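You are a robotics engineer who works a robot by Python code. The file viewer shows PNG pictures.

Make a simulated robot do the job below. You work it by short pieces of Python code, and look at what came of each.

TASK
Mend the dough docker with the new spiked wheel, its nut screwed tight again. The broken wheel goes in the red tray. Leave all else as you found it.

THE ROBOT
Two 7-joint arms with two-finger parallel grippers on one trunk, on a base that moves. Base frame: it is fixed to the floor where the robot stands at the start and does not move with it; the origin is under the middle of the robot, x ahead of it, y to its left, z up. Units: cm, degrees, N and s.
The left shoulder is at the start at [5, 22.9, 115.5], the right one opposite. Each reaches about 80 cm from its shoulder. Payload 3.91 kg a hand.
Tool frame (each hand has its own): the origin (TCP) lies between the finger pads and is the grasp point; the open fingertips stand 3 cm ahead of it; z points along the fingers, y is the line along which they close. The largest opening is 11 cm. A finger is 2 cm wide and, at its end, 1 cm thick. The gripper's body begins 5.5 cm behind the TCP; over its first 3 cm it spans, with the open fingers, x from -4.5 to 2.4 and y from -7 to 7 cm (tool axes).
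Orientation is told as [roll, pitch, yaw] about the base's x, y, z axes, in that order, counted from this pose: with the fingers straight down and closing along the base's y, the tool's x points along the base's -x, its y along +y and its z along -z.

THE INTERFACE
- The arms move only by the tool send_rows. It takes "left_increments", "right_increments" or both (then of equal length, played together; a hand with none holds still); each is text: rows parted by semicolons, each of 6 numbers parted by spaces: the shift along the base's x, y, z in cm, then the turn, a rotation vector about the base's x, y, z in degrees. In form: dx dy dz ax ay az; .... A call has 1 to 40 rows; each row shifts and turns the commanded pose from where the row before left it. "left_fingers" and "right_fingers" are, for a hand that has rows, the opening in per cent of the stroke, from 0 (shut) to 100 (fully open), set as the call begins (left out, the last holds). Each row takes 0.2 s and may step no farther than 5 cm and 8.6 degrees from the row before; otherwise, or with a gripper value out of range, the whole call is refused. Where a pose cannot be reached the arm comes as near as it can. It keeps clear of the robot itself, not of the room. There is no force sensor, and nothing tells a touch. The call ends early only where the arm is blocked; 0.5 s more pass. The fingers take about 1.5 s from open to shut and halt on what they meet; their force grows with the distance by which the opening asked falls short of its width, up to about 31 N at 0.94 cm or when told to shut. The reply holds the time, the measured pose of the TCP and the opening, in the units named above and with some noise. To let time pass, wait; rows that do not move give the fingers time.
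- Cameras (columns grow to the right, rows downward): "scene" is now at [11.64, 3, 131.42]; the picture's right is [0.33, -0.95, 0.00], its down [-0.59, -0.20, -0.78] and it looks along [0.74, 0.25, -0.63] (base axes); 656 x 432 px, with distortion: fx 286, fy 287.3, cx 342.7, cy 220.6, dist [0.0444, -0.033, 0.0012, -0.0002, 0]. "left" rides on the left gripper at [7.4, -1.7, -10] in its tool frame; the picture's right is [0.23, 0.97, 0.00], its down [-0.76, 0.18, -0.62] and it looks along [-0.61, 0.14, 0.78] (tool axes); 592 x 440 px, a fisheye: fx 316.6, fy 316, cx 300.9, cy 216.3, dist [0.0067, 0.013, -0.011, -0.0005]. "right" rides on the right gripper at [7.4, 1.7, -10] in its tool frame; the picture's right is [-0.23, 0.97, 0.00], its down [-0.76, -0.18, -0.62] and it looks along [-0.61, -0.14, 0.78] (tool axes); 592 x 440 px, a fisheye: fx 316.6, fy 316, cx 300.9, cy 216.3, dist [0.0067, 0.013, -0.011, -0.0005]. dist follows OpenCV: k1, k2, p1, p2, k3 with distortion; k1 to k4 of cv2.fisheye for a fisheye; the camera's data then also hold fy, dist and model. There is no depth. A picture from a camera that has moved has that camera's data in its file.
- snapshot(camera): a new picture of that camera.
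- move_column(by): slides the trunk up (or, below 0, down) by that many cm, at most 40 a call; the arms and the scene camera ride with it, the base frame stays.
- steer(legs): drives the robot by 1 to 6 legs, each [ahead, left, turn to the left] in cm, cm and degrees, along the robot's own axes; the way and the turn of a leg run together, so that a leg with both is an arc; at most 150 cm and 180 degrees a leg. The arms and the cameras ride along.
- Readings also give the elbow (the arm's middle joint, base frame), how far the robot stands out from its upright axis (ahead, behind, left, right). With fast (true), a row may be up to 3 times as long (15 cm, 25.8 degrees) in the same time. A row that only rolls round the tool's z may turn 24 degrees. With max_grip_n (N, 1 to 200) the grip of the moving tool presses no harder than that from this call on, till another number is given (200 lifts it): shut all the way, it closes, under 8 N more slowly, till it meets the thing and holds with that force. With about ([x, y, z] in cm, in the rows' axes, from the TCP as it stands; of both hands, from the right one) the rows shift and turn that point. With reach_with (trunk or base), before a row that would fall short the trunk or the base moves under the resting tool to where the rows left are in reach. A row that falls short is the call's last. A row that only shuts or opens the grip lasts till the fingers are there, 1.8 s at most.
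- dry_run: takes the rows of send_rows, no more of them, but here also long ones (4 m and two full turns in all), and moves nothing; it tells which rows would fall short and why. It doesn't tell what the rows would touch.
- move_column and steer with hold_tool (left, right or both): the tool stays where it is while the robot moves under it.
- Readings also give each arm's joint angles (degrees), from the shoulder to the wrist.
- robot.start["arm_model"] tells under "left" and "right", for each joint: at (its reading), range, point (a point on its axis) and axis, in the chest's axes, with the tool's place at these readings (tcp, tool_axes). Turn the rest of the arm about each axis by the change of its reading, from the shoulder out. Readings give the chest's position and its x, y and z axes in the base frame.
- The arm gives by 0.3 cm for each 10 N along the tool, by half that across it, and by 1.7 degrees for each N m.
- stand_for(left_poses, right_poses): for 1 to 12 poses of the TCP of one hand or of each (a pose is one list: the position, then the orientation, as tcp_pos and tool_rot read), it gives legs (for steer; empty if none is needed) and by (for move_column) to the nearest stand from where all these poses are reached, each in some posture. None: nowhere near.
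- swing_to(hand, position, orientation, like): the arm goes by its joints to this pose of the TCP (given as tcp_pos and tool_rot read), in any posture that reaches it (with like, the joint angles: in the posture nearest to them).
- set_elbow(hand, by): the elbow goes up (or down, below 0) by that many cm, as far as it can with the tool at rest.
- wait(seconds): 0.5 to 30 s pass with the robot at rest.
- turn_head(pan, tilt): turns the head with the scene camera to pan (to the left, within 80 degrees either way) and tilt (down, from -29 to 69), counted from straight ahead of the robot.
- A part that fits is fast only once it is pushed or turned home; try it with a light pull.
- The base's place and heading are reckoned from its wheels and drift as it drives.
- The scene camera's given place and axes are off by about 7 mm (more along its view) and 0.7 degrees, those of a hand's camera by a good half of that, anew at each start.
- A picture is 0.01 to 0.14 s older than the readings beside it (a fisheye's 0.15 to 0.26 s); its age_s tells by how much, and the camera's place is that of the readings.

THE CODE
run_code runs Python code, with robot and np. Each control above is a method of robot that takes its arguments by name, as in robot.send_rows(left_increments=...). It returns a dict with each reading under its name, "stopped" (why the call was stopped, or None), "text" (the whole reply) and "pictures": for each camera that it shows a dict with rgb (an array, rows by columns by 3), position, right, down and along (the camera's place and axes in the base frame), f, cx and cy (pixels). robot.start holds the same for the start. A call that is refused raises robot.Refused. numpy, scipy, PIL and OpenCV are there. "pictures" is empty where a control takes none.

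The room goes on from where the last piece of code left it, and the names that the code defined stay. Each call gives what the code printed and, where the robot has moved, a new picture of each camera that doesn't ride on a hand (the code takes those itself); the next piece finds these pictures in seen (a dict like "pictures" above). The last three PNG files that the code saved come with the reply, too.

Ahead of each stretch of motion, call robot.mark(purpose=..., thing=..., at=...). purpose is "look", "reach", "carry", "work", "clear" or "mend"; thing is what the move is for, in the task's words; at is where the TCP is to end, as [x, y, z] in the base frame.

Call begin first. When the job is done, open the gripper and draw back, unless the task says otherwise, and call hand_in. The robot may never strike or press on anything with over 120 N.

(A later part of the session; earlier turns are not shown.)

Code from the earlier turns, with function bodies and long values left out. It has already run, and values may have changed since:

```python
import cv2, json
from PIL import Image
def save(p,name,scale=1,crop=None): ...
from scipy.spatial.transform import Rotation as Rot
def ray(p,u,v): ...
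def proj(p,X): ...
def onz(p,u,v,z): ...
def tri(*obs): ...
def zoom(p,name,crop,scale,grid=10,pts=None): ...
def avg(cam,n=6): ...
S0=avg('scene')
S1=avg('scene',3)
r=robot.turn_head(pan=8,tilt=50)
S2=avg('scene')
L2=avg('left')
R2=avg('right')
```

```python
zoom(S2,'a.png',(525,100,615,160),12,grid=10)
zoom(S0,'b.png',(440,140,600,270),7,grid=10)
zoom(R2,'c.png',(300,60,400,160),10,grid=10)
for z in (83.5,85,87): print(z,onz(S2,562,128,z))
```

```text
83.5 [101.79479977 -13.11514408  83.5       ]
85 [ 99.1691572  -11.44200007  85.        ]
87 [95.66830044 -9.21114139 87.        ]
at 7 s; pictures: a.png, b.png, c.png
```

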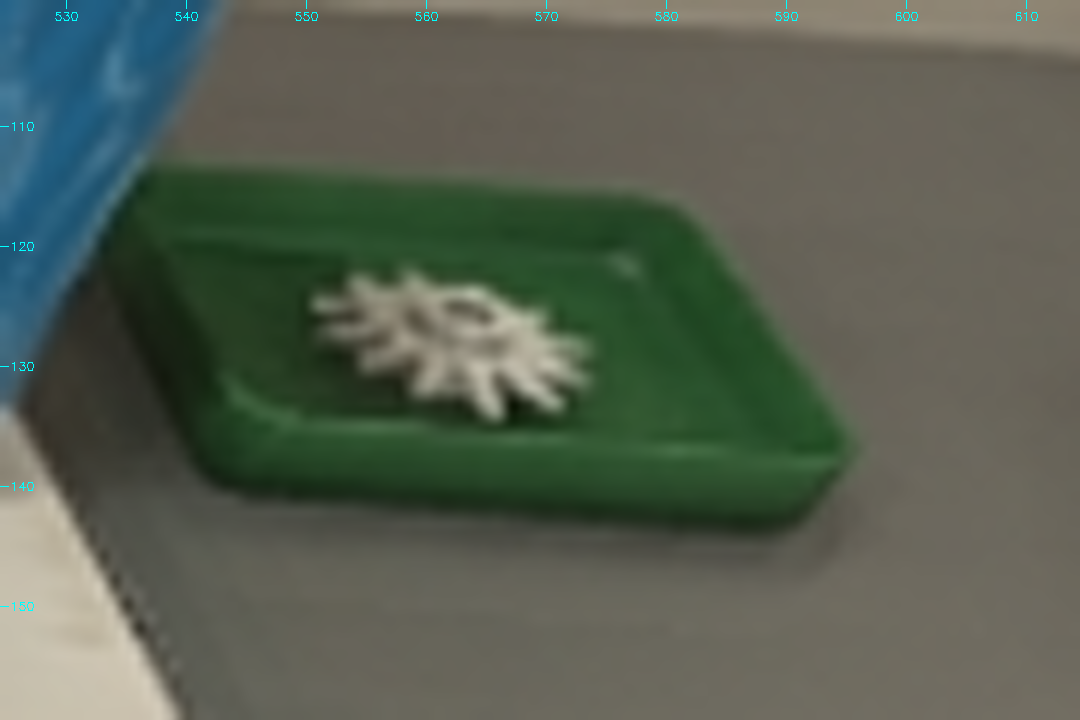

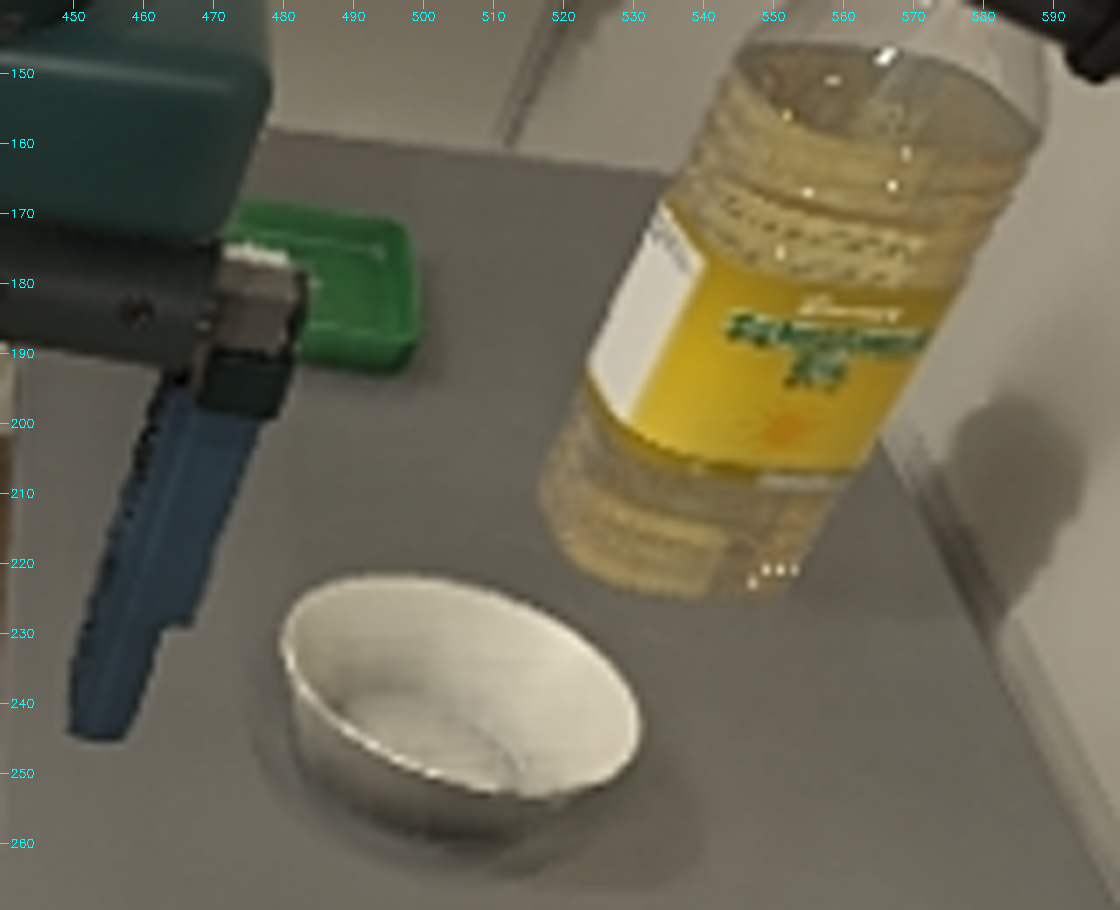

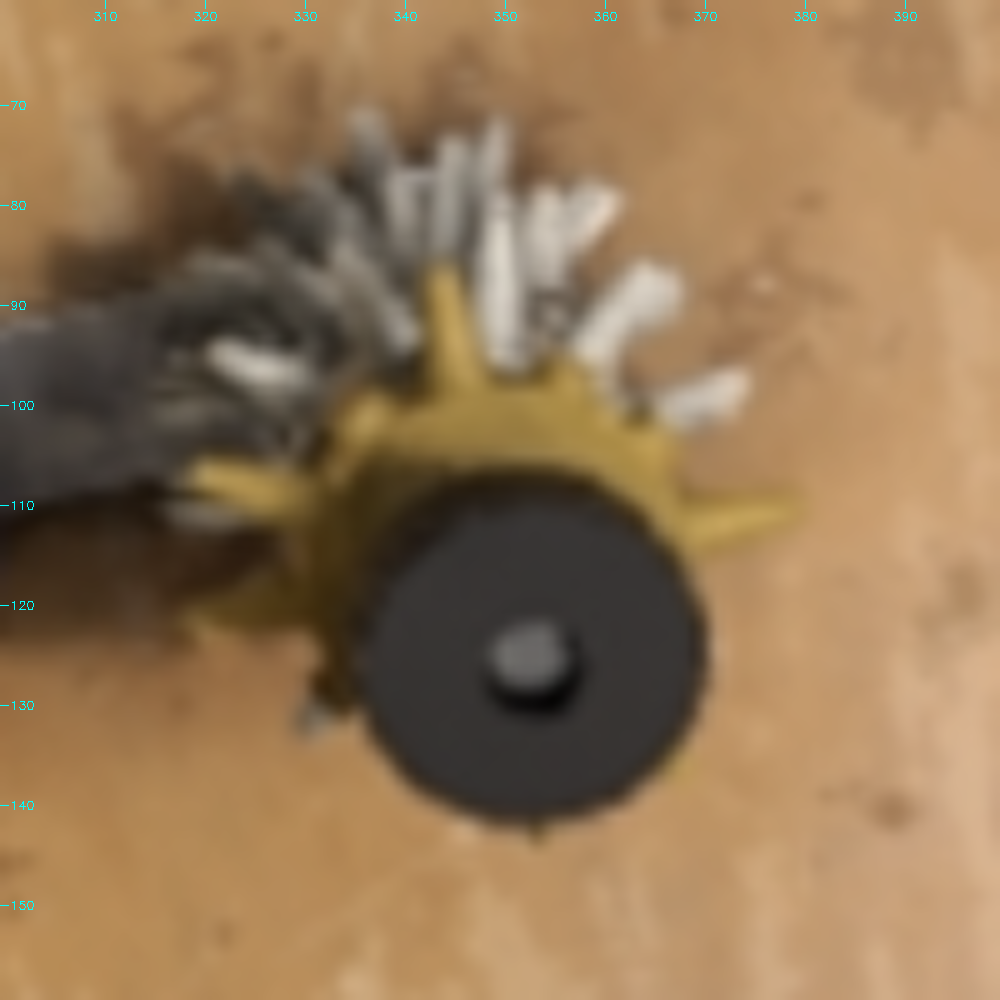

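```python
print('green far right',tri((S0,495.5,170.5),(S2,580.5,116.5)))
print('green near right',tri((S0,498.5,186.5),(S2,595,136.8)))
print('green in far right',tri((S0,493.5,175.3),(S2,576.8,121.7)))
print('speck',tri((S2,401,257),(R2,182.5,89)))
zoom(S2,'a.png',(456,50,656,320),4,grid=20)
zoom(S0,'b.png',(356,100,656,400),4,grid=20)
zoom(S2,'c.png',(305,180,445,270),8,grid=10)
```

```text
green far right (array([101.76674092, -15.80950755,  87.43397979]), [0.11, 0.11])
green near right (array([ 92.64872026, -16.15110951,  87.15551869]), [0.1, 0.1])
green in far right (array([101.74316255, -15.75522971,  85.81194126]), [0.06, 0.06])
speck (array([47.95544561, 31.60291667, 90.73126286]), [1.24, 1.24])
at 7 s; pictures: a.png, b.png, c.png
```

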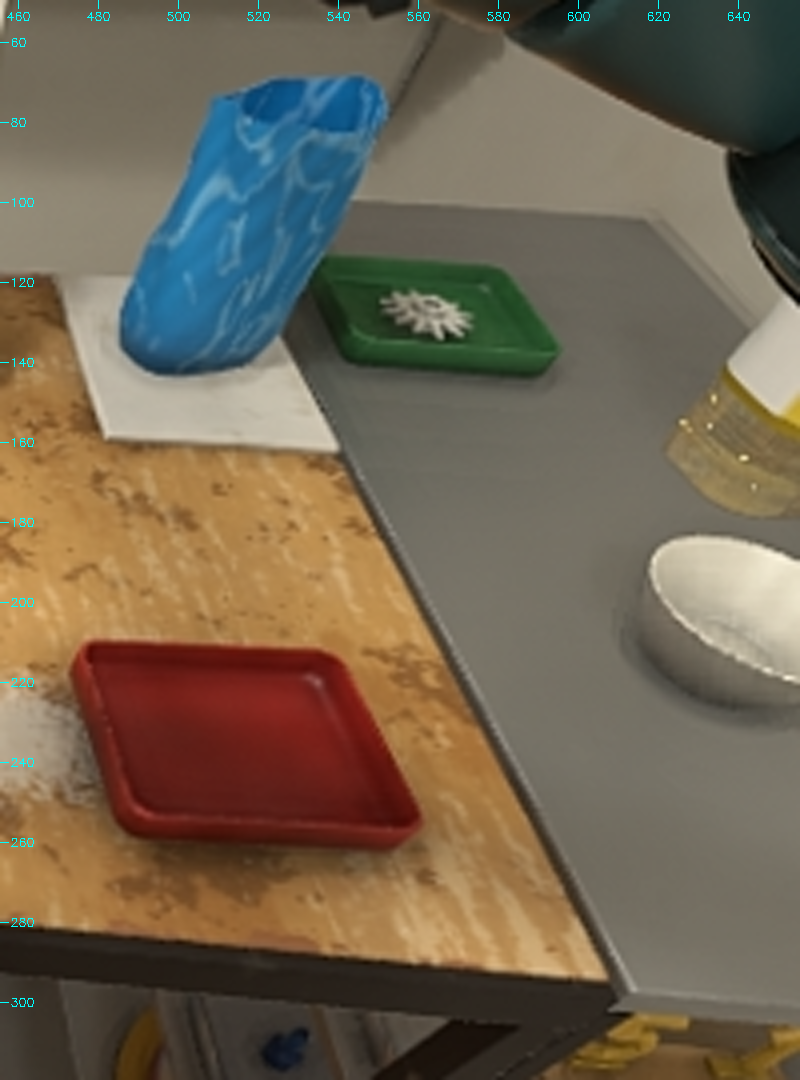

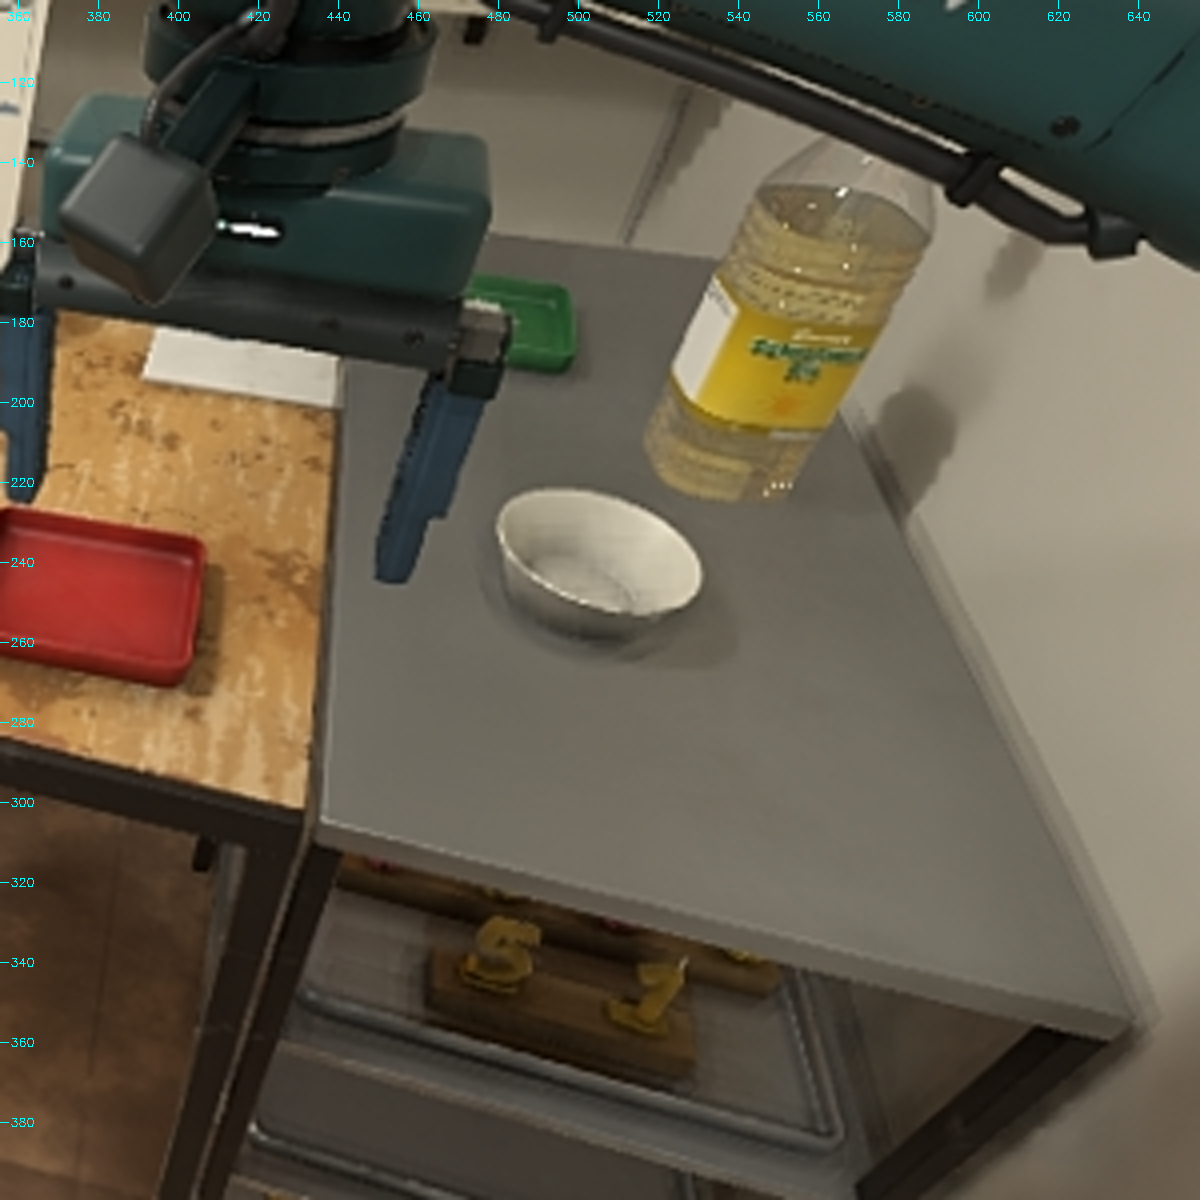

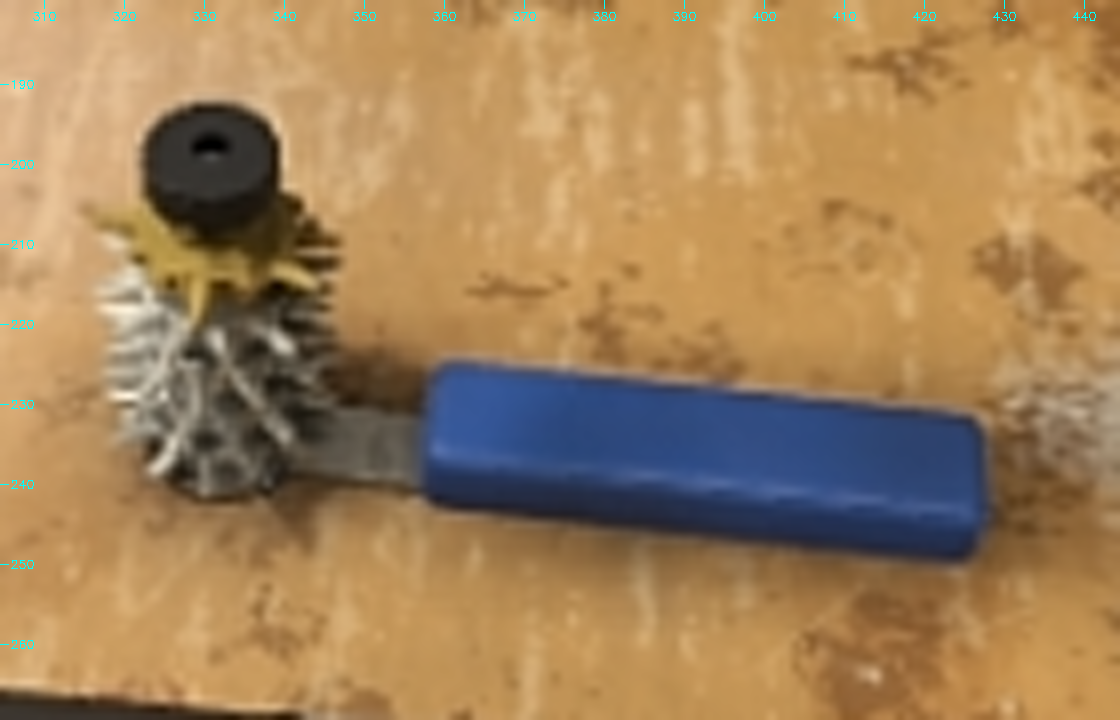

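```python
for u in (60,100,150,200,250,300):
    print(u,[onz(L2,u,1,z).round(1) for z in (0,15,30)])
print('rail',tri((L2,340,59),(S2,207,348)))
AM=robot.start['arm_model']
def fk(side,q,pts=False):
    m=AM[side];R=np.eye(3);t=np.zeros(3);P=[]
    for i in range(7):
        p=R@np.array(m['point'][i])+t;a=R@np.array(m['axis'][i]);a/=np.linalg.norm(a);P.append(p)
        Ri=Rot.from_rotvec(a*np.radians(q[i]-m['at'][i])).as_matrix()
        R=Ri@R;t=Ri@(t-p)+p
    tcp=R@np.array(m['tcp'])+t; T=R@np.array(m['tool_axes']).T
    return (tcp,T,P) if pts else (tcp,T)
q=list(AM['right']['at'])
for j4 in (2,10,20,30,45,60):
    q[3]=j4;_,_,P=fk('right',q,True);print(j4,np.linalg.norm(P[5]-P[1]))
w=[97,-10,88.5]
for pitch in (0,-20,-35,-50):
    print(pitch,robot.stand_for(right_poses=[w+[0,pitch,0]])['text'])
```

```text
60 [array([ 32.9, -31.1,   0. ]), array([ 32.2, -18.6,  15. ]), array([31.6, -6.1, 30. ])]
100 [array([34.1, -8.8, -0. ]), array([33.3,  1. , 15. ]), array([32.5, 10.8, 30. ])]
150 [array([34.2, 14.8,  0. ]), array([33.3, 21.7, 15. ]), array([32.5, 28.7, 30. ])]
200 [array([32.9, 35.3, -0. ]), array([32.2, 39.8, 15. ]), array([31.6, 44.2, 30. ])]
250 [array([30.5, 54.1,  0. ]), array([30.1, 56.3, 15. ]), array([29.8, 58.5, 30. ])]
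300 [array([27.1, 71.9,  0. ]), array([27.1, 71.9, 15. ]), array([27.1, 71.9, 30. ])]
rail (array([42.30062082, 86.65156521, 30.52369946]), [1.34, 1.34])
2 61.056185096656726
10 61.11259280417106
20 60.7646298633707
30 59.954336286828486
45 57.88647923439649
60 54.828494646377315
0 legs: None
by: None
-20 legs: None
by: None
-35 legs: [[0.0, -37.5, 0.0], [0.0, 0.0, 60.0]]
by: -10.0
-50 legs: [[0.0, -37.5, 0.0], [0.0, 0.0, 60.0]]
by: -10.0
at 7 s; pictures: scene
```

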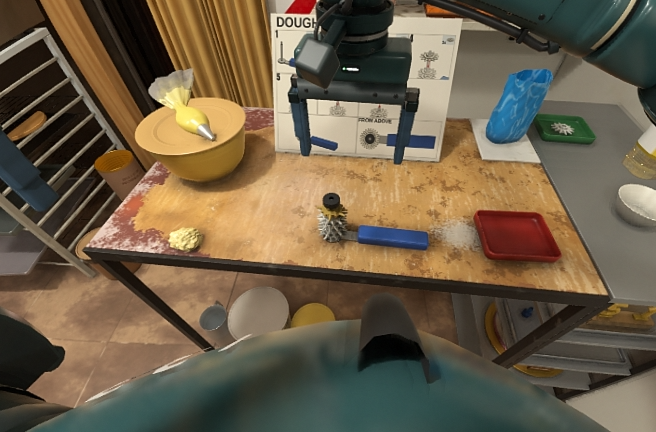

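```python
zoom(L2,'a.png',(10,130,130,220),9,grid=10)
zoom(R2,'b.png',(170,70,320,160),7,grid=10)
zoom(S2,'c.png',(310,185,355,248),16,grid=5)
```

```text
at 7 s; pictures: a.png, b.png, c.png
```

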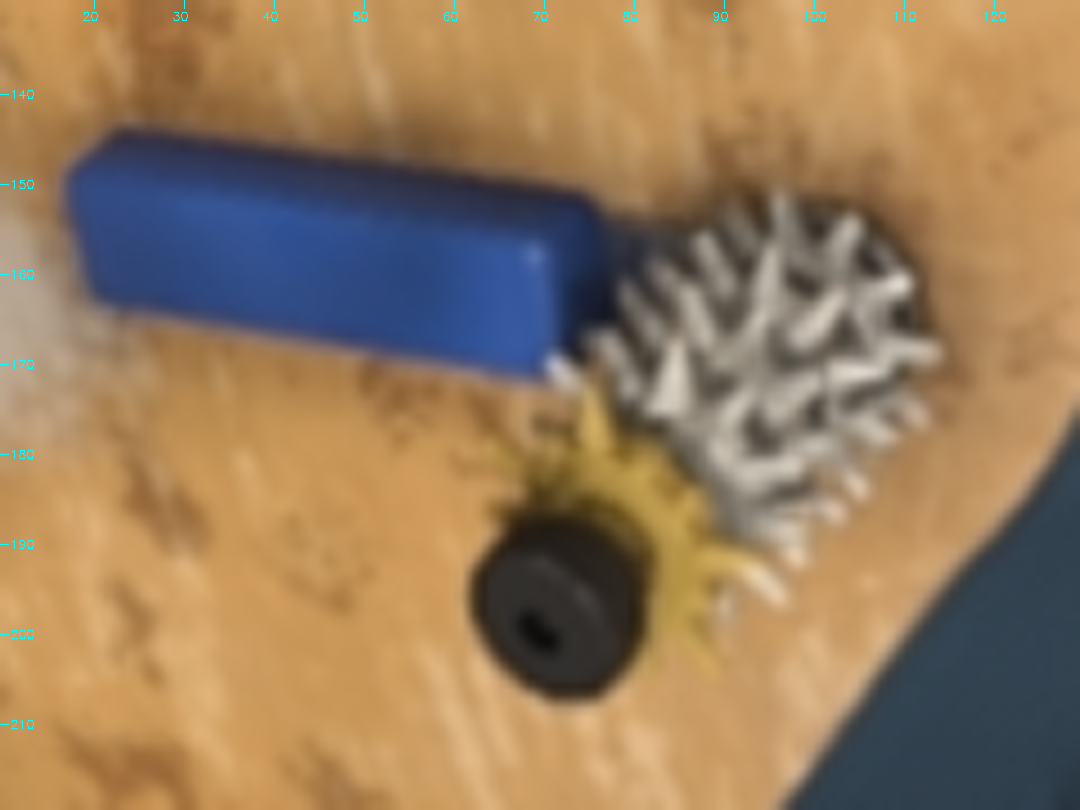

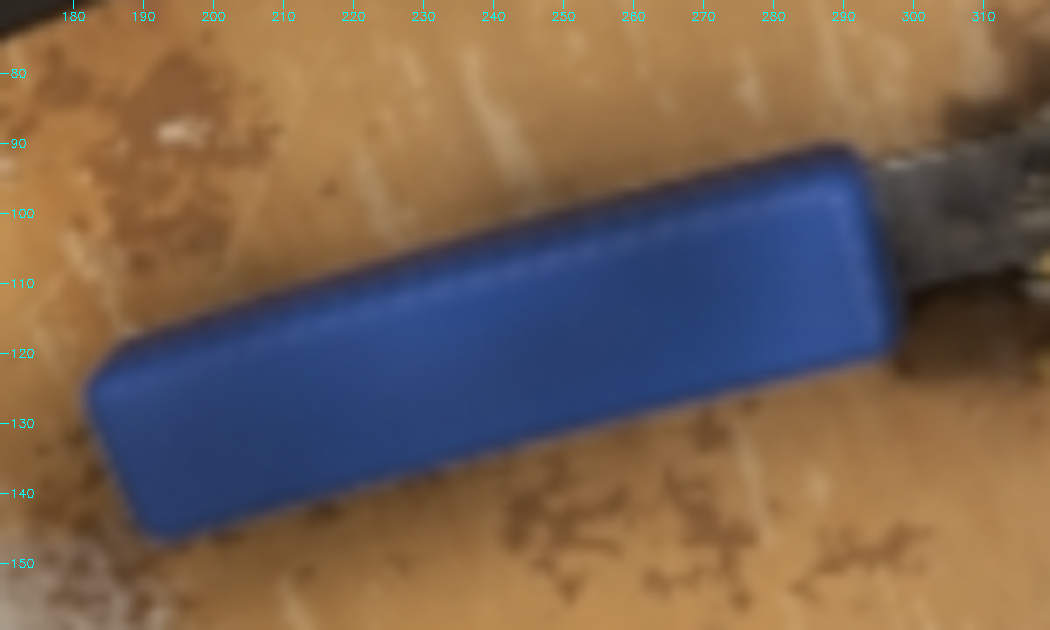

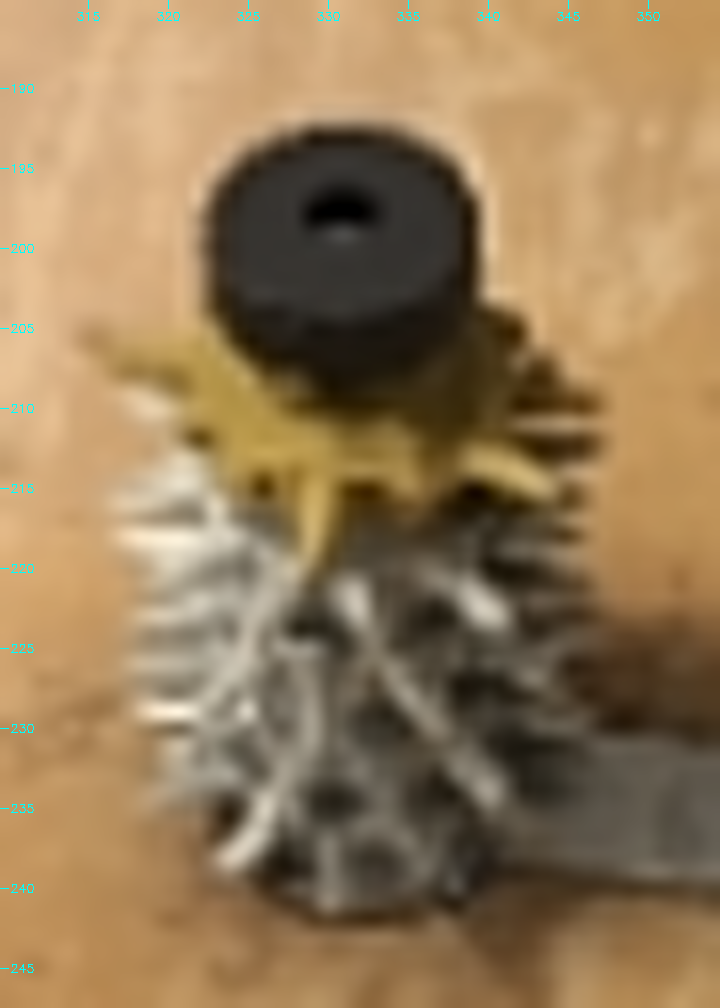

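```python
nt=tri((S2,330.7,198.1),(R2,352.8,126.3),(L2,69.5,199.6));print('nut top',nt,tri((R2,352.8,126.3),(L2,69.5,199.6)))
print('speck',tri((S2,413.3,263.7),(R2,194.5,88.7)))
print('spike near',tri((S2,328.8,220.5),(R2,343.8,86),(L2,75.2,172.5)))
print('spike left',tri((S2,315,205.8),(R2,378.8,110),(L2,88.5,203)))
print('h near left',tri((S2,358.3,236.5),(R2,290,96.5),(L2,69.2,157.5)))
print('h far left',tri((S2,360,225),(R2,296.5,119.5),(L2,70,171.3)))
print('h near right',tri((S2,426,243.3),(R2,183.5,126),(L2,17.8,150)))
print('h far right',tri((S2,427,232),(R2,191.5,146),(L2,20.5,162.5)))
z=nt[0][2]
for p,pp in ((R2,[(335.5,126),(370.5,125.5),(352.8,142.3),(352.8,126.3)]),(S2,[(322.3,198.3),(339.5,198.3),(330.7,192.3),(330.7,204.2),(330.7,198.1)])):
    print([onz(p,u,v,z).round(2) for u,v in pp])
print('bore',onz(R2,348,126.3,z),onz(R2,357.8,126.3,z))
for zz in np.arange(z-2,z-0.5,0.2): print(round(zz,2),onz(S2,331,208.7,zz).round(2),onz(R2,351.5,106.3,zz).round(2))
for u,v in [(186,119),(288,90.2)]: print('near bottom',onz(R2,u,v,83.8))
for u,v in [(193,147.3),(296,120.3)]: print('far top',onz(R2,u,v,85.6))
```

```text
nut top (array([55.19991047, 45.27167077, 93.9354962 ]), [0.15, 0.11, 0.11]) (array([55.26573558, 45.17314347, 93.72143391]), [0.01, 0.01])
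speck (array([49.88143976, 29.44844751, 84.99787889]), [0.16, 0.16])
spike near (array([52.25176178, 45.28163056, 91.32754502]), [0.16, 0.11, 0.1])
spike left (array([54.900231  , 48.07729769, 92.78820364]), [0.5, 0.39, 0.84])
h near left (array([53.78034215, 39.87131699, 85.67346273]), [0.22, 0.26, 0.13])
h far left (array([56.34849324, 39.84568468, 86.05965015]), [0.18, 0.15, 0.18])
h near right (array([53.82242307, 27.09865269, 85.81500825]), [0.31, 0.52, 0.32])
h far right (array([56.63960018, 26.79967956, 85.62319902]), [0.3, 0.41, 0.29])
[array([54.85, 43.68, 93.94]), array([55.42, 46.73, 93.94]), array([56.74, 44.92, 93.94]), array([55.19, 45.16, 93.94])]
[array([55.12, 46.82, 93.94]), array([55.54, 43.85, 93.94]), array([56.79, 45.62, 93.94]), array([53.94, 45.14, 93.94]), array([55.37, 45.38, 93.94])]
bore [55.10177422 44.74671421 93.9354962 ] [55.27513619 45.59910197 93.9354962 ]
91.94 [54.71 45.28 91.94] [54.04 45.52 91.94]
92.14 [54.53 45.24 92.14] [53.97 45.5  92.14]
92.34 [54.35 45.21 92.34] [53.9  45.49 92.34]
92.54 [54.17 45.17 92.54] [53.83 45.47 92.54]
92.74 [53.99 45.14 92.74] [53.75 45.45 92.74]
92.94 [53.81 45.1  92.94] [53.68 45.44 92.94]
93.14 [53.64 45.06 93.14] [53.61 45.42 93.14]
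93.34 [53.46 45.03 93.34] [53.54 45.4  93.34]
near bottom [53.4865747  26.27203515 83.8       ]
near bottom [53.43752424 39.39537288 83.8       ]
far top [56.76046314 26.48467156 85.6       ]
far top [56.67010849 39.57566915 85.6       ]
at 7 s; pictures: none, as the robot has not moved
```

```python
R00=np.diag([-1.,1,-1])
def RM(rpy): return Rot.from_euler('xyz',rpy,degrees=True).as_matrix()@R00
def RPY(R): return Rot.from_matrix(R@R00).as_euler('xyz',degrees=True)
def Rz(a): return Rot.from_euler('z',a,degrees=True).as_matrix()
def Rx(a): return Rot.from_euler('x',a,degrees=True).as_matrix()
def Ry(a): return Rot.from_euler('y',a,degrees=True).as_matrix()
last=r
CMD={s:[np.array(r[s+'_tcp_pos'],float),RM(r[s+'_tool_rot'])] for s in ('left','right')}
def rows_from(side,poses):
    p,R=CMD[side];out=[]
    for p2,R2_ in poses:
        rv=Rot.from_matrix(R2_@R.T).as_rotvec(degrees=True);d=np.array(p2)-p
        out.append(' '.join('%.4f'%x for x in list(d)+list(rv)));p,R=np.array(p2,float),R2_
    return '; '.join(out)
def ease(n,a=0.2):
    t=(np.arange(n)+.5)/n; v=np.minimum(1,np.minimum(t,1-t)/a+0.15); return np.cumsum(v)/v.sum()
def bez(P,s):
    P=[np.array(x,float) for x in P]
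    while len(P)>1: P=[(1-s)*a+s*b for a,b in zip(P[:-1],P[1:])]
    return P[0]
def slerp(Ra,Rb,s): return Rot.from_rotvec(Rot.from_matrix(Rb@Ra.T).as_rotvec()*s).as_matrix()@Ra
def path(side,pts,R=None,n=10,start=None,a=0.2):
    p0,Ra=start or CMD[side]; R=Ra if R is None else R
    return [(bez([p0]+list(pts),s), R(s) if callable(R) else slerp(Ra,R,s)) for s in ease(n,a)]
def pad(L,Rr):
    n=max(len(L),len(Rr)); return L+[L[-1]]*(n-len(L)),Rr+[Rr[-1]]*(n-len(Rr))
def show(r):
    print('stopped',r['stopped'],'t',r.get('t'))
    for s in ('left','right'):
        print(s,r[s+'_tcp_pos'],r[s+'_tool_rot'],'open',r[s+'_opening'],'err',(np.array(r[s+'_tcp_pos'])-CMD[s][0]).round(2),Rot.from_matrix(RM(r[s+'_tool_rot'])@CMD[s][1].T).as_rotvec(degrees=True).round(1),'q',r[s+'_joint angles'],'elb',r[s+'_elbow'])
    print('chest',r['chest position'],r['robot x, y, heading'],r['stands out'])
def go(left=None,right=None,lf=None,rf=None,dry=False,**kw):
    global last
    if left and right: left,right=pad(left,right)
    a={}
    if left: a['left_increments']=rows_from('left',left)
    if right: a['right_increments']=rows_from('right',right)
    if dry:
        r=robot.dry_run(**a,**kw);print(r['text']);return r
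    if lf is not None:a['left_fingers']=lf
    if rf is not None:a['right_fingers']=rf
    r=robot.send_rows(**a,**kw)
    if left: CMD['left']=[np.array(left[-1][0],float),left[-1][1]]
    if right: CMD['right']=[np.array(right[-1][0],float),right[-1][1]]
    last=r;show(r)
    if r['stopped']: print(r['text'])
    return r
def hold(side,n=1): return [(CMD[side][0],CMD[side][1])]*n
RH=Rx(35)@RM([0,0,-90]);print(RH.round(2),RPY(RH))
HG=np.array([55.1,31.5,86.95])
pr=path('right',[[53,32,106],HG-7*RH[:,2]],RH,n=17)
pl=path('left',[[42,64,112],[55.25,45.2,108],[55.25,45.2,101]],lambda s:RM([0,0,-205*s]),n=30)
go(pl,pr,dry=True)
for yaw in (-215,-225,-235):
    go(path('left',[[42,64,112],[55.25,45.2,108],[55.25,45.2,95.6]],lambda s:RM([0,0,yaw*s]),n=36),dry=True)
```

```text
[[-0.    1.    0.  ]
 [ 0.82  0.    0.57]
 [ 0.57  0.   -0.82]] [ 6.36110936e-15  3.50000000e+01 -9.00000000e+01]
left hand would fall short: row 22, 23, 24, 25, 26, 28 (row 22: joint 1, 2 at its end (1 is at the shoulder); short by 1.1 cm and 6.0 degrees; the last pose is in reach with the trunk moved by -35.0 cm; with reach_with the robot looks for a place from which the rows are in reach)
left hand would fall short: row 24, 25, 26, 27, 28, 29, 30, 31, 32, 33, 34, 35 (row 24: the arm would meet the other arm; short by 1.3 cm and 7.0 degrees; no clear posture reaches the last pose from here; it does with the base -10.0 cm ahead and 0.0 to the left; it does with the tool turned by [-12.0, 9.0, 0.0] degrees about the base axes; with reach_with the robot looks for a place from which the rows are in reach)
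left hand would fall short: row 24, 25, 26, 27, 28, 29, 30, 31, 32, 33, 34, 35 (row 24: the arm would meet the other arm; short by 1.3 cm and 7.0 degrees; no clear posture reaches the last pose from here; it does with the base -10.0 cm ahead and 0.0 to the left; it does with the tool turned by [-11.0, 11.0, 0.0] degrees about the base axes; with reach_with the robot looks for a place from which the rows are in reach)
left hand would fall short: row 24, 25, 26, 27, 28, 29, 30, 31, 32, 33, 34, 35 (row 24: the arm would meet the other arm; short by 1.3 cm and 8.0 degrees; no clear posture reaches the last pose from here; it does with the base -10.0 cm ahead and 0.0 to the left; it does with the tool turned by [-9.0, 12.0, 0.0] degrees about the base axes; with reach_with the robot looks for a place from which the rows are in reach)
at 7 s; pictures: scene
```

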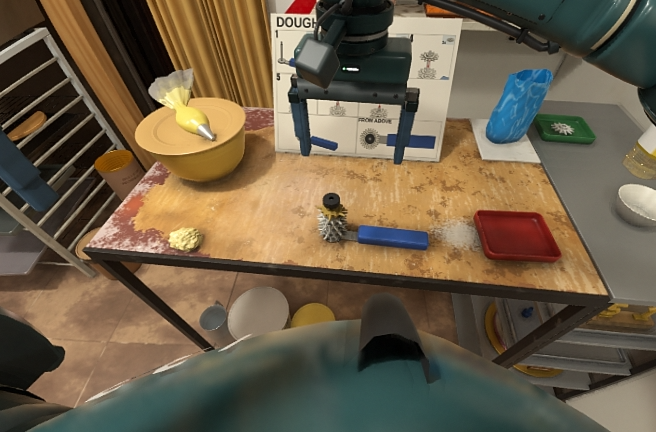

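```python
from scipy.optimize import least_squares
def chest(r=None):
    r=r or last; return np.array(r['chest position'],float),np.array(r['chest axes'],float).T
def ik(side,p,R,q0,ch=None,w=0.003,lim=True):
    c,C=ch or chest(); pl=C.T@(np.array(p)-c);Rl=C.T@R
    rg=np.array(AM[side]['range'])
    def f(q):
        t,T=fk(side,q);return np.r_[t-pl,Rot.from_matrix(T@Rl.T).as_rotvec()*30,w*(q-q0)]
    s=least_squares(f,np.clip(q0,rg[:,0]+.1,rg[:,1]-.1),bounds=(rg[:,0],rg[:,1]) if lim else (-np.inf,np.inf),xtol=1e-5,ftol=1e-6)
    return s.x,np.linalg.norm(s.fun[:6])
def elbow(side,q,ch=None):
    c,C=ch or chest(); return C@fk(side,q,True)[2][3]+c
print(chest())
q=np.array(last['left_joint angles'])
for p,R in pl:
    q,e=ik('left',p,R,q);print(p.round(0),q.round(0),round(e,2),elbow('left',q).round(0))
rng=np.random.default_rng(0);rg=np.array(AM['left']['range']);sol=[]
for i in range(40):
    q,e=ik('left',[55.25,45.2,95.6],RM([0,0,-60]),rng.uniform(rg[:,0],rg[:,1]),w=0.0005)
    if e<0.05: sol.append(np.r_[q,elbow('left',q)])
np.set_printoptions(suppress=True,linewidth=200)
print(np.array(sorted(sol,key=lambda s:s[-1])).round(0))
```

```text
(array([  9.82,  37.26, 115.53]), array([[ 1.    ,  0.0022,  0.    ],
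       [-0.0022,  1.    ,  0.    ],
       [ 0.    ,  0.    ,  1.    ]]))
[ 35.  74. 114.] [ 32. 121.  -8. 129. 127. -93.  28.] 0.0 [  8.  87. 130.]
[ 35.  73. 114.] [ 30. 120.  -6. 129. 127. -93.  26.] 0.0 [  9.  87. 130.]
[ 36.  72. 113.] [ 27. 119.  -3. 129. 127. -93.  23.] 0.0 [ 10.  87. 130.]
[ 37.  72. 113.] [ 22. 119.   2. 129. 127. -92.  19.] 0.0 [ 11.  87. 130.]
[ 37.  70. 113.] [ 16. 119.   7. 129. 127. -90.  14.] 0.0 [ 13.  87. 131.]
[ 38.  69. 113.] [ 10. 121.  12. 129. 128. -88.   8.] 0.0 [ 14.  87. 132.]
[ 39.  68. 112.] [  4. 123.  17. 128. 128. -85.   2.] 0.0 [ 16.  86. 133.]
[ 40.  66. 112.] [ -2. 125.  22. 128. 129. -83.  -4.] 0.0 [ 17.  85. 134.]
[ 42.  65. 112.] [ -7. 127.  26. 126. 129. -80. -10.] 0.0 [ 19.  84. 135.]
[ 43.  63. 111.] [-12. 130.  30. 125. 129. -78. -17.] 0.0 [ 21.  83. 135.]
[ 44.  62. 111.] [-16. 132.  33. 124. 130. -77. -23.] 0.0 [ 23.  82. 136.]
[ 45.  60. 111.] [-21. 135.  36. 122. 130. -75. -29.] 0.0 [ 24.  81. 136.]
[ 46.  59. 110.] [-25. 137.  39. 120. 129. -74. -36.] 0.0 [ 26.  80. 136.]
[ 47.  57. 110.] [-28. 139.  42. 118. 129. -73. -42.] 0.0 [ 28.  79. 136.]
[ 48.  56. 109.] [-32. 142.  45. 116. 129. -73. -49.] 0.0 [ 29.  78. 136.]
[ 49.  54. 109.] [-35. 144.  47. 114. 128. -72. -55.] 0.0 [ 31.  77. 136.]
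[ 50.  53. 108.] [-38. 146.  49. 112. 127. -72. -62.] 0.0 [ 32.  76. 136.]
[ 51.  52. 108.] [-42. 147.  52. 110. 125. -73. -68.] 0.0 [ 34.  76. 135.]
[ 51.  51. 107.] [-48. 147.  58. 108. 122. -75. -73.] 0.0 [ 36.  76. 133.]
[ 52.  50. 107.] [-55. 147.  65. 106. 117. -79. -79.] 0.0 [ 37.  75. 130.]
[ 53.  49. 106.] [-63. 147.  73. 104. 112. -84. -84.] 0.0 [ 39.  75. 127.]
[ 53.  48. 105.] [-66. 147.  76. 103. 109. -85. -91.] 0.62 [ 40.  75. 126.]
[ 54.  47. 105.] [-66. 147.  75. 104. 109. -83. -99.] 1.45 [ 40.  75. 126.]
[ 54.  46. 104.] [ -66.  147.   74.  104.  109.  -81. -107.] 2.16 [ 40.  75. 126.]
[ 55.  46. 103.] [ -66.  147.   73.  104.  108.  -79. -116.] 2.75 [ 40.  75. 126.]
[ 55.  46. 103.] [ -66.  147.   72.  104.  108.  -78. -123.] 3.17 [ 40.  75. 126.]
[ 55.  45. 102.] [ -66.  147.   71.  105.  108.  -77. -129.] 3.43 [ 40.  75. 126.]
[ 55.  45. 102.] [ -66.  147.   70.  105.  108.  -76. -133.] 3.58 [ 40.  75. 126.]
[ 55.  45. 101.] [ -66.  147.   70.  105.  108.  -75. -136.] 3.66 [ 40.  75. 126.]
[ 55.  45. 101.] [ -66.  147.   69.  105.  108.  -75. -138.] 3.69 [ 40.  75. 126.]
[[  62.   20.  -56.   98.   65. -115.    4.   42.   69.  103.]
 [  62.   20.  -56.   98.   65. -115.    4.   42.   69.  103.]
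 [  62.   20.  -56.   98.   65. -115.    4.   42.   69.  103.]
 [  62.   20.  -56.   98.   65. -115.    4.   42.   69.  103.]
 [  63.   20.  -56.   98.   66. -114.    5.   42.   69.  103.]
 [  69.   24.  -65.   98.   73. -108.    7.   42.   71.  106.]
 [  72.   25.  -68.   98. -105.  105. -172.   43.   71.  107.]
 [  82.   27.  -82.   98.  -96.   96. -170.   43.   73.  112.]
 [  86.   28.  -87.   98.  -93.   92. -170.   43.   73.  114.]
 [  88.   28.  -89.   98.   88.  -90.   10.   43.   73.  114.]
 [ 104.   25. -109.   98.  -79.   75. -171.   43.   72.  122.]
 [ 130.    5. -147.   98.  -40.   46.  170.   40.   62.  134.]
 [ 130.    5. -147.   98.  -40.   46.  170.   40.   62.  134.]]
at 7 s; pictures: none, as the robot has not moved
```

```python
qL=np.array(last['left_joint angles']);qR=np.array(last['right_joint angles'])
c,C=chest()
qe,e=ik('left',[55.25,45.2,102],RM([0,0,-225]),np.array([95,27,-98,98,93,-83,-155.]));print(qe.round(1),e,elbow('left',qe))
for s in np.linspace(0,1,11):
    t,T,P=fk('left',qL+(qe-qL)*s,True);print((C@t+c).round(1),(C@T)[:,2].round(2),(C@P[3]+c).round(0))
q=qR.copy()
for p,R in pr+[(HG,RH)]:
    q,e=ik('right',p,R,q);print(p.round(0),q.round(0),round(e,2),elbow('right',q).round(0))
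go(None,pr,dry=True)
```

```text
[ 100.9   27.4  -94.    97.1   99.7  -89.8 -155.6] 0.00025488849401956803 [ 42.85012765  72.58785921 120.76330755]
[ 34.9  73.8 113.7] [ 0.  0. -1.] [  8.  87. 130.]
[ 37.   74.1 111.9] [ 0.04 -0.15 -0.99] [  9.  89. 125.]
[ 39.5  73.5 109.9] [ 0.05 -0.27 -0.96] [ 12.  91. 121.]
[ 42.4  71.7 108. ] [ 0.04 -0.37 -0.93] [ 15.  91. 117.]
[ 45.2  68.9 106.3] [ 0.01 -0.44 -0.9 ] [ 20.  91. 114.]
[ 47.9  65.1 104.9] [-0.03 -0.46 -0.89] [ 25.  90. 113.]
[ 50.2  60.8 104. ] [-0.08 -0.44 -0.89] [ 29.  87. 112.]
[ 51.9  56.3 103.2] [-0.11 -0.38 -0.92] [ 34.  85. 113.]
[ 53.2  52.  102.7] [-0.11 -0.29 -0.95] [ 38.  81. 115.]
[ 54.2  48.2 102.2] [-0.08 -0.15 -0.98] [ 41.  77. 118.]
[ 55.3  45.2 102. ] [ 0. -0. -1.] [ 43.  73. 121.]
[ 51.  41. 109.] [ 99.   7. -78.  87. -81. 103. -97.] 0.0 [ 45.  12. 121.]
[ 52.  40. 109.] [ 98.   9. -77.  88. -80. 103. -94.] 0.0 [ 45.  11. 120.]
[ 52.  39. 109.] [ 97.  12. -77.  89. -79. 102. -90.] 0.0 [ 45.  10. 120.]
[ 52.  38. 108.] [ 95.  15. -77.  91. -79. 100. -85.] 0.0 [ 45.   8. 119.]
[ 52.  37. 107.] [ 94.  18. -76.  92. -78.  98. -81.] 0.0 [ 45.   7. 118.]
[ 52.  36. 106.] [ 92.  21. -76.  94. -78.  96. -76.] 0.0 [ 44.   5. 117.]
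[ 53.  35. 105.] [ 90.  24. -76.  95. -78.  94. -72.] 0.0 [ 44.   3. 116.]
[ 53.  34. 104.] [ 88.  27. -75.  97. -78.  91. -68.] 0.0 [ 43.   2. 115.]
[ 53.  33. 103.] [ 86.  30. -75.  98. -78.  88. -64.] 0.0 [ 43.   0. 114.]
[ 53.  32. 102.] [ 84.  33. -75.  99. -78.  85. -61.] 0.0 [ 42.  -1. 113.]
[ 54.  31. 100.] [ 81.  36. -75. 100. -79.  82. -57.] 0.0 [ 41.  -2. 112.]
[54. 30. 99.] [ 79.  38. -75. 101. -79.  79. -53.] 0.0 [ 40.  -3. 111.]
[54. 29. 97.] [ 77.  41. -75. 102. -80.  75. -50.] 0.0 [ 39.  -4. 110.]
[55. 29. 96.] [ 74.  43. -76. 103. -81.  71. -46.] 0.0 [ 38.  -5. 109.]
[55. 28. 94.] [ 71.  45. -76. 103. -82.  68. -43.] 0.0 [ 37.  -6. 109.]
[55. 28. 93.] [ 70.  46. -76. 103. -82.  65. -41.] 0.0 [ 36.  -7. 108.]
[55. 27. 93.] [ 69.  46. -76. 103. -83.  64. -40.] 0.0 [ 36.  -7. 108.]
[55. 32. 87.] [ 64.  39. -80.  99. -89.  58. -39.] 0.0 [ 38.  -4. 105.]
every row is in reach
at 7 s; pictures: scene
```

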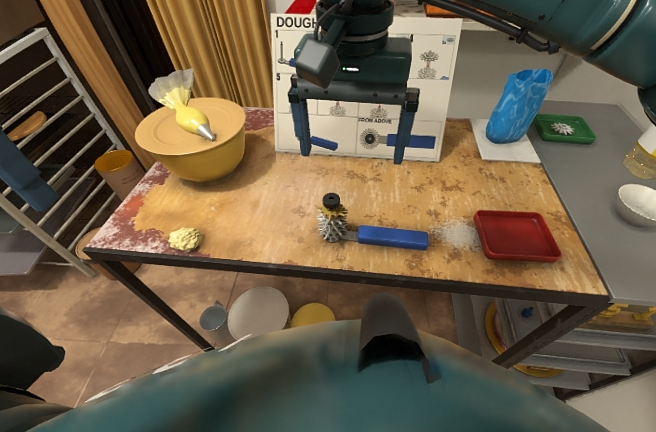

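```python
robot.mark(purpose='reach',thing="the dough docker's handle",at=HG.tolist())
go(None,pr,rf=62)
R3=avg('right');S3=avg('scene');L3=avg('left');r3=last
zoom(R3,'a.png',(0,0,592,440),2,grid=50)
```

```text
stopped None t 10.8
left [34.9, 73.9, 113.67] [0.1, -0.2, -0.1] open 11.0 err [0.01 0.   0.  ] [0. 0. 0.] q [33.2, 121.1, -8.9, 129.5, 127.4, -93.2, 28.9] elb [7.68, 86.96, 129.76]
right [54.99, 27.52, 92.71] [0.1, 35.1, -90.0] open 6.77 err [-0.11  0.04  0.03] [ 0.1 -0.1 -0.1] q [71.0, 46.9, -78.6, 103.4, -81.4, 62.1, -40.3] elb [36.39, -7.21, 108.58]
chest [9.82, 37.27, 115.53] [9.25, 37.22, -0.2] [50.9, 29.5, 57.0, 50.8]
at 11 s; pictures: scene, a.png
```

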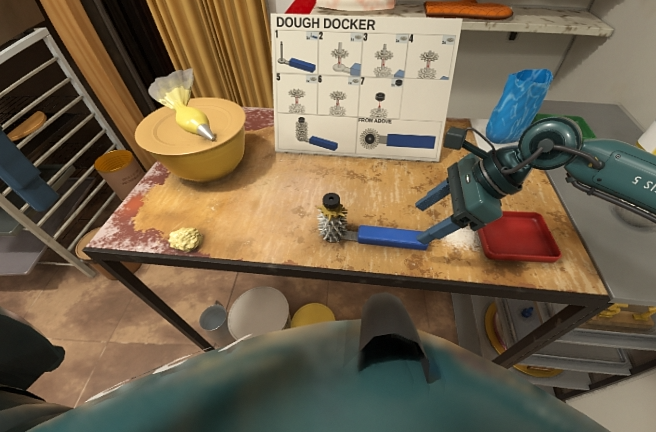

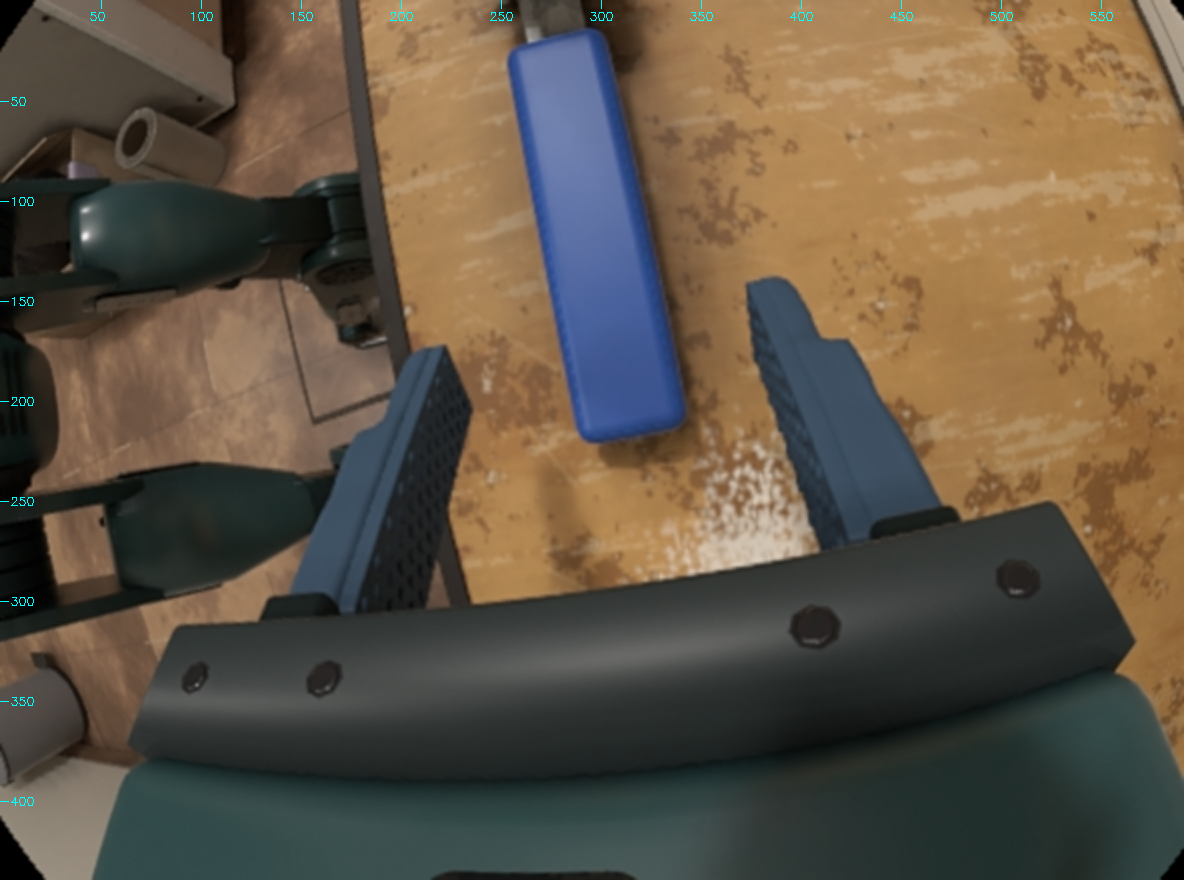

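```python
def corr(p,x):
    # x: translation (cm) and rotation (deg) in the camera's own axes
    A=np.stack([p['right'],p['down'],p['along']],1).astype(float)
    U,_,Vt=np.linalg.svd(A);A=U@Vt
    q=dict(p);q['position']=p['position']+A@x[:3];B=A@Rot.from_rotvec(x[3:],degrees=True).as_matrix()
    q['right'],q['down'],q['along']=B.T;return q
def rect(p,z,box,res=0.08):
    xs=np.arange(box[0],box[1],res);ys=np.arange(box[2],box[3],res)
    X,Y=np.meshgrid(xs,ys,indexing='ij');P=np.stack([X.ravel(),Y.ravel(),np.full(X.size,z)],1)
    uv=proj(p,P).reshape(len(xs),len(ys),2).astype(np.float32)
    uv[((P-p['position'])@p['along']).reshape(X.shape)<0.5]=-10
    return cv2.remap(p['rgb'],uv[...,0],uv[...,1],cv2.INTER_CUBIC)
def woodmask(im):
    h=cv2.cvtColor(im,cv2.COLOR_RGB2HSV)
    m=(h[...,0]>=8)&(h[...,0]<=22)&(h[...,1]>50)&(h[...,2]>70)
    return cv2.morphologyEx(m.astype(np.uint8),cv2.MORPH_CLOSE,np.ones((5,5)))
def match(pa,pb,z=83.5,box=(48.5,78,0,70),res=0.08,W=22,S=22,step=28,sig=1.5,thr=0.75):
    A=rect(pa,z,box,res);B=rect(pb,z,box,res);ma=woodmask(A);mb=woodmask(B)
    def g(I):
        I=I.astype(np.float32).mean(2);return cv2.GaussianBlur(I,(0,0),sig)-cv2.GaussianBlur(I,(0,0),10)
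    a,b=g(A),g(B);out=[]
    for i in range(W,a.shape[0]-W,step):
        for j in range(W,a.shape[1]-W,step):
            if ma[max(0,i-W-4):i+W+4,max(0,j-W-4):j+W+4].mean()<0.995: continue
            i0,j0=max(0,i-W-S),max(0,j-W-S)
            cc=cv2.matchTemplate(b[i0:i+W+S,j0:j+W+S],a[i-W:i+W,j-W:j+W],cv2.TM_CCOEFF_NORMED)
            k,l=np.unravel_index(cc.argmax(),cc.shape)
            if cc[k,l]<thr or k in(0,cc.shape[0]-1) or l in(0,cc.shape[1]-1): continue
            if mb[i0+k:i0+k+2*W,j0+l:j0+l+2*W].mean()<0.995: continue
            dk=.5*(cc[k-1,l]-cc[k+1,l])/(cc[k-1,l]-2*cc[k,l]+cc[k+1,l]);dl=.5*(cc[k,l-1]-cc[k,l+1])/(cc[k,l-1]-2*cc[k,l]+cc[k,l+1])
            Pa=[box[0]+(i-.5)*res,box[2]+(j-.5)*res,z];Pb=[box[0]+(i0+k+dk+W-.5)*res,box[2]+(j0+l+dl+W-.5)*res,z]
            out.append(np.r_[proj(pa,Pa)[0],proj(pb,Pb)[0]])
    return np.array(out).reshape(-1,4)
def norms(p,uv):
    K=np.array([[p['f'],0,p['cx']],[0,p['fy'],p['cy']],[0,0,1.]]);pt=np.array(uv,float).reshape(-1,1,2)
    n=(cv2.undistortPoints if p['model']=='radial' else cv2.fisheye.undistortPoints)(pt,K,np.array(p['dist'],float)).reshape(-1,2)
    return np.c_[n,np.ones(len(n))]
def hit(p,n,z):
    d=n@np.stack([p['right'],p['down'],p['along']]);t=(z-p['position'][2])/d[:,2]
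    return p['position']+d*t[:,None],t*np.linalg.norm(d,axis=1)
V={'R2':(R2,'right'),'R3':(R3,'right'),'L2':(L2,'left'),'S2':(S2,'scene'),'S3':(S3,'scene')}
M={}
for a,b,sg in (('R2','R3',1.5),('R2','S2',2.5),('R3','S2',2.5),('R2','L2',2.5),('L2','S2',2.5)):
    M[a,b]=match(V[a][0],V[b][0],sig=sg);print(a,b,len(M[a,b]))
Image.fromarray(np.vstack([rect(p,83.5,(46,76,10,70)) for p in (R2,R3,S2)])).save('a.png')
zoom(R3,'b.png',(190,120,440,260),5)
zoom(R2,'c.png',(150,110,470,240),4)
```

```text
R2 R3 44
R2 S2 150
R3 S2 48
R2 L2 61
L2 S2 87
at 11 s; pictures: a.png, b.png, c.png
```

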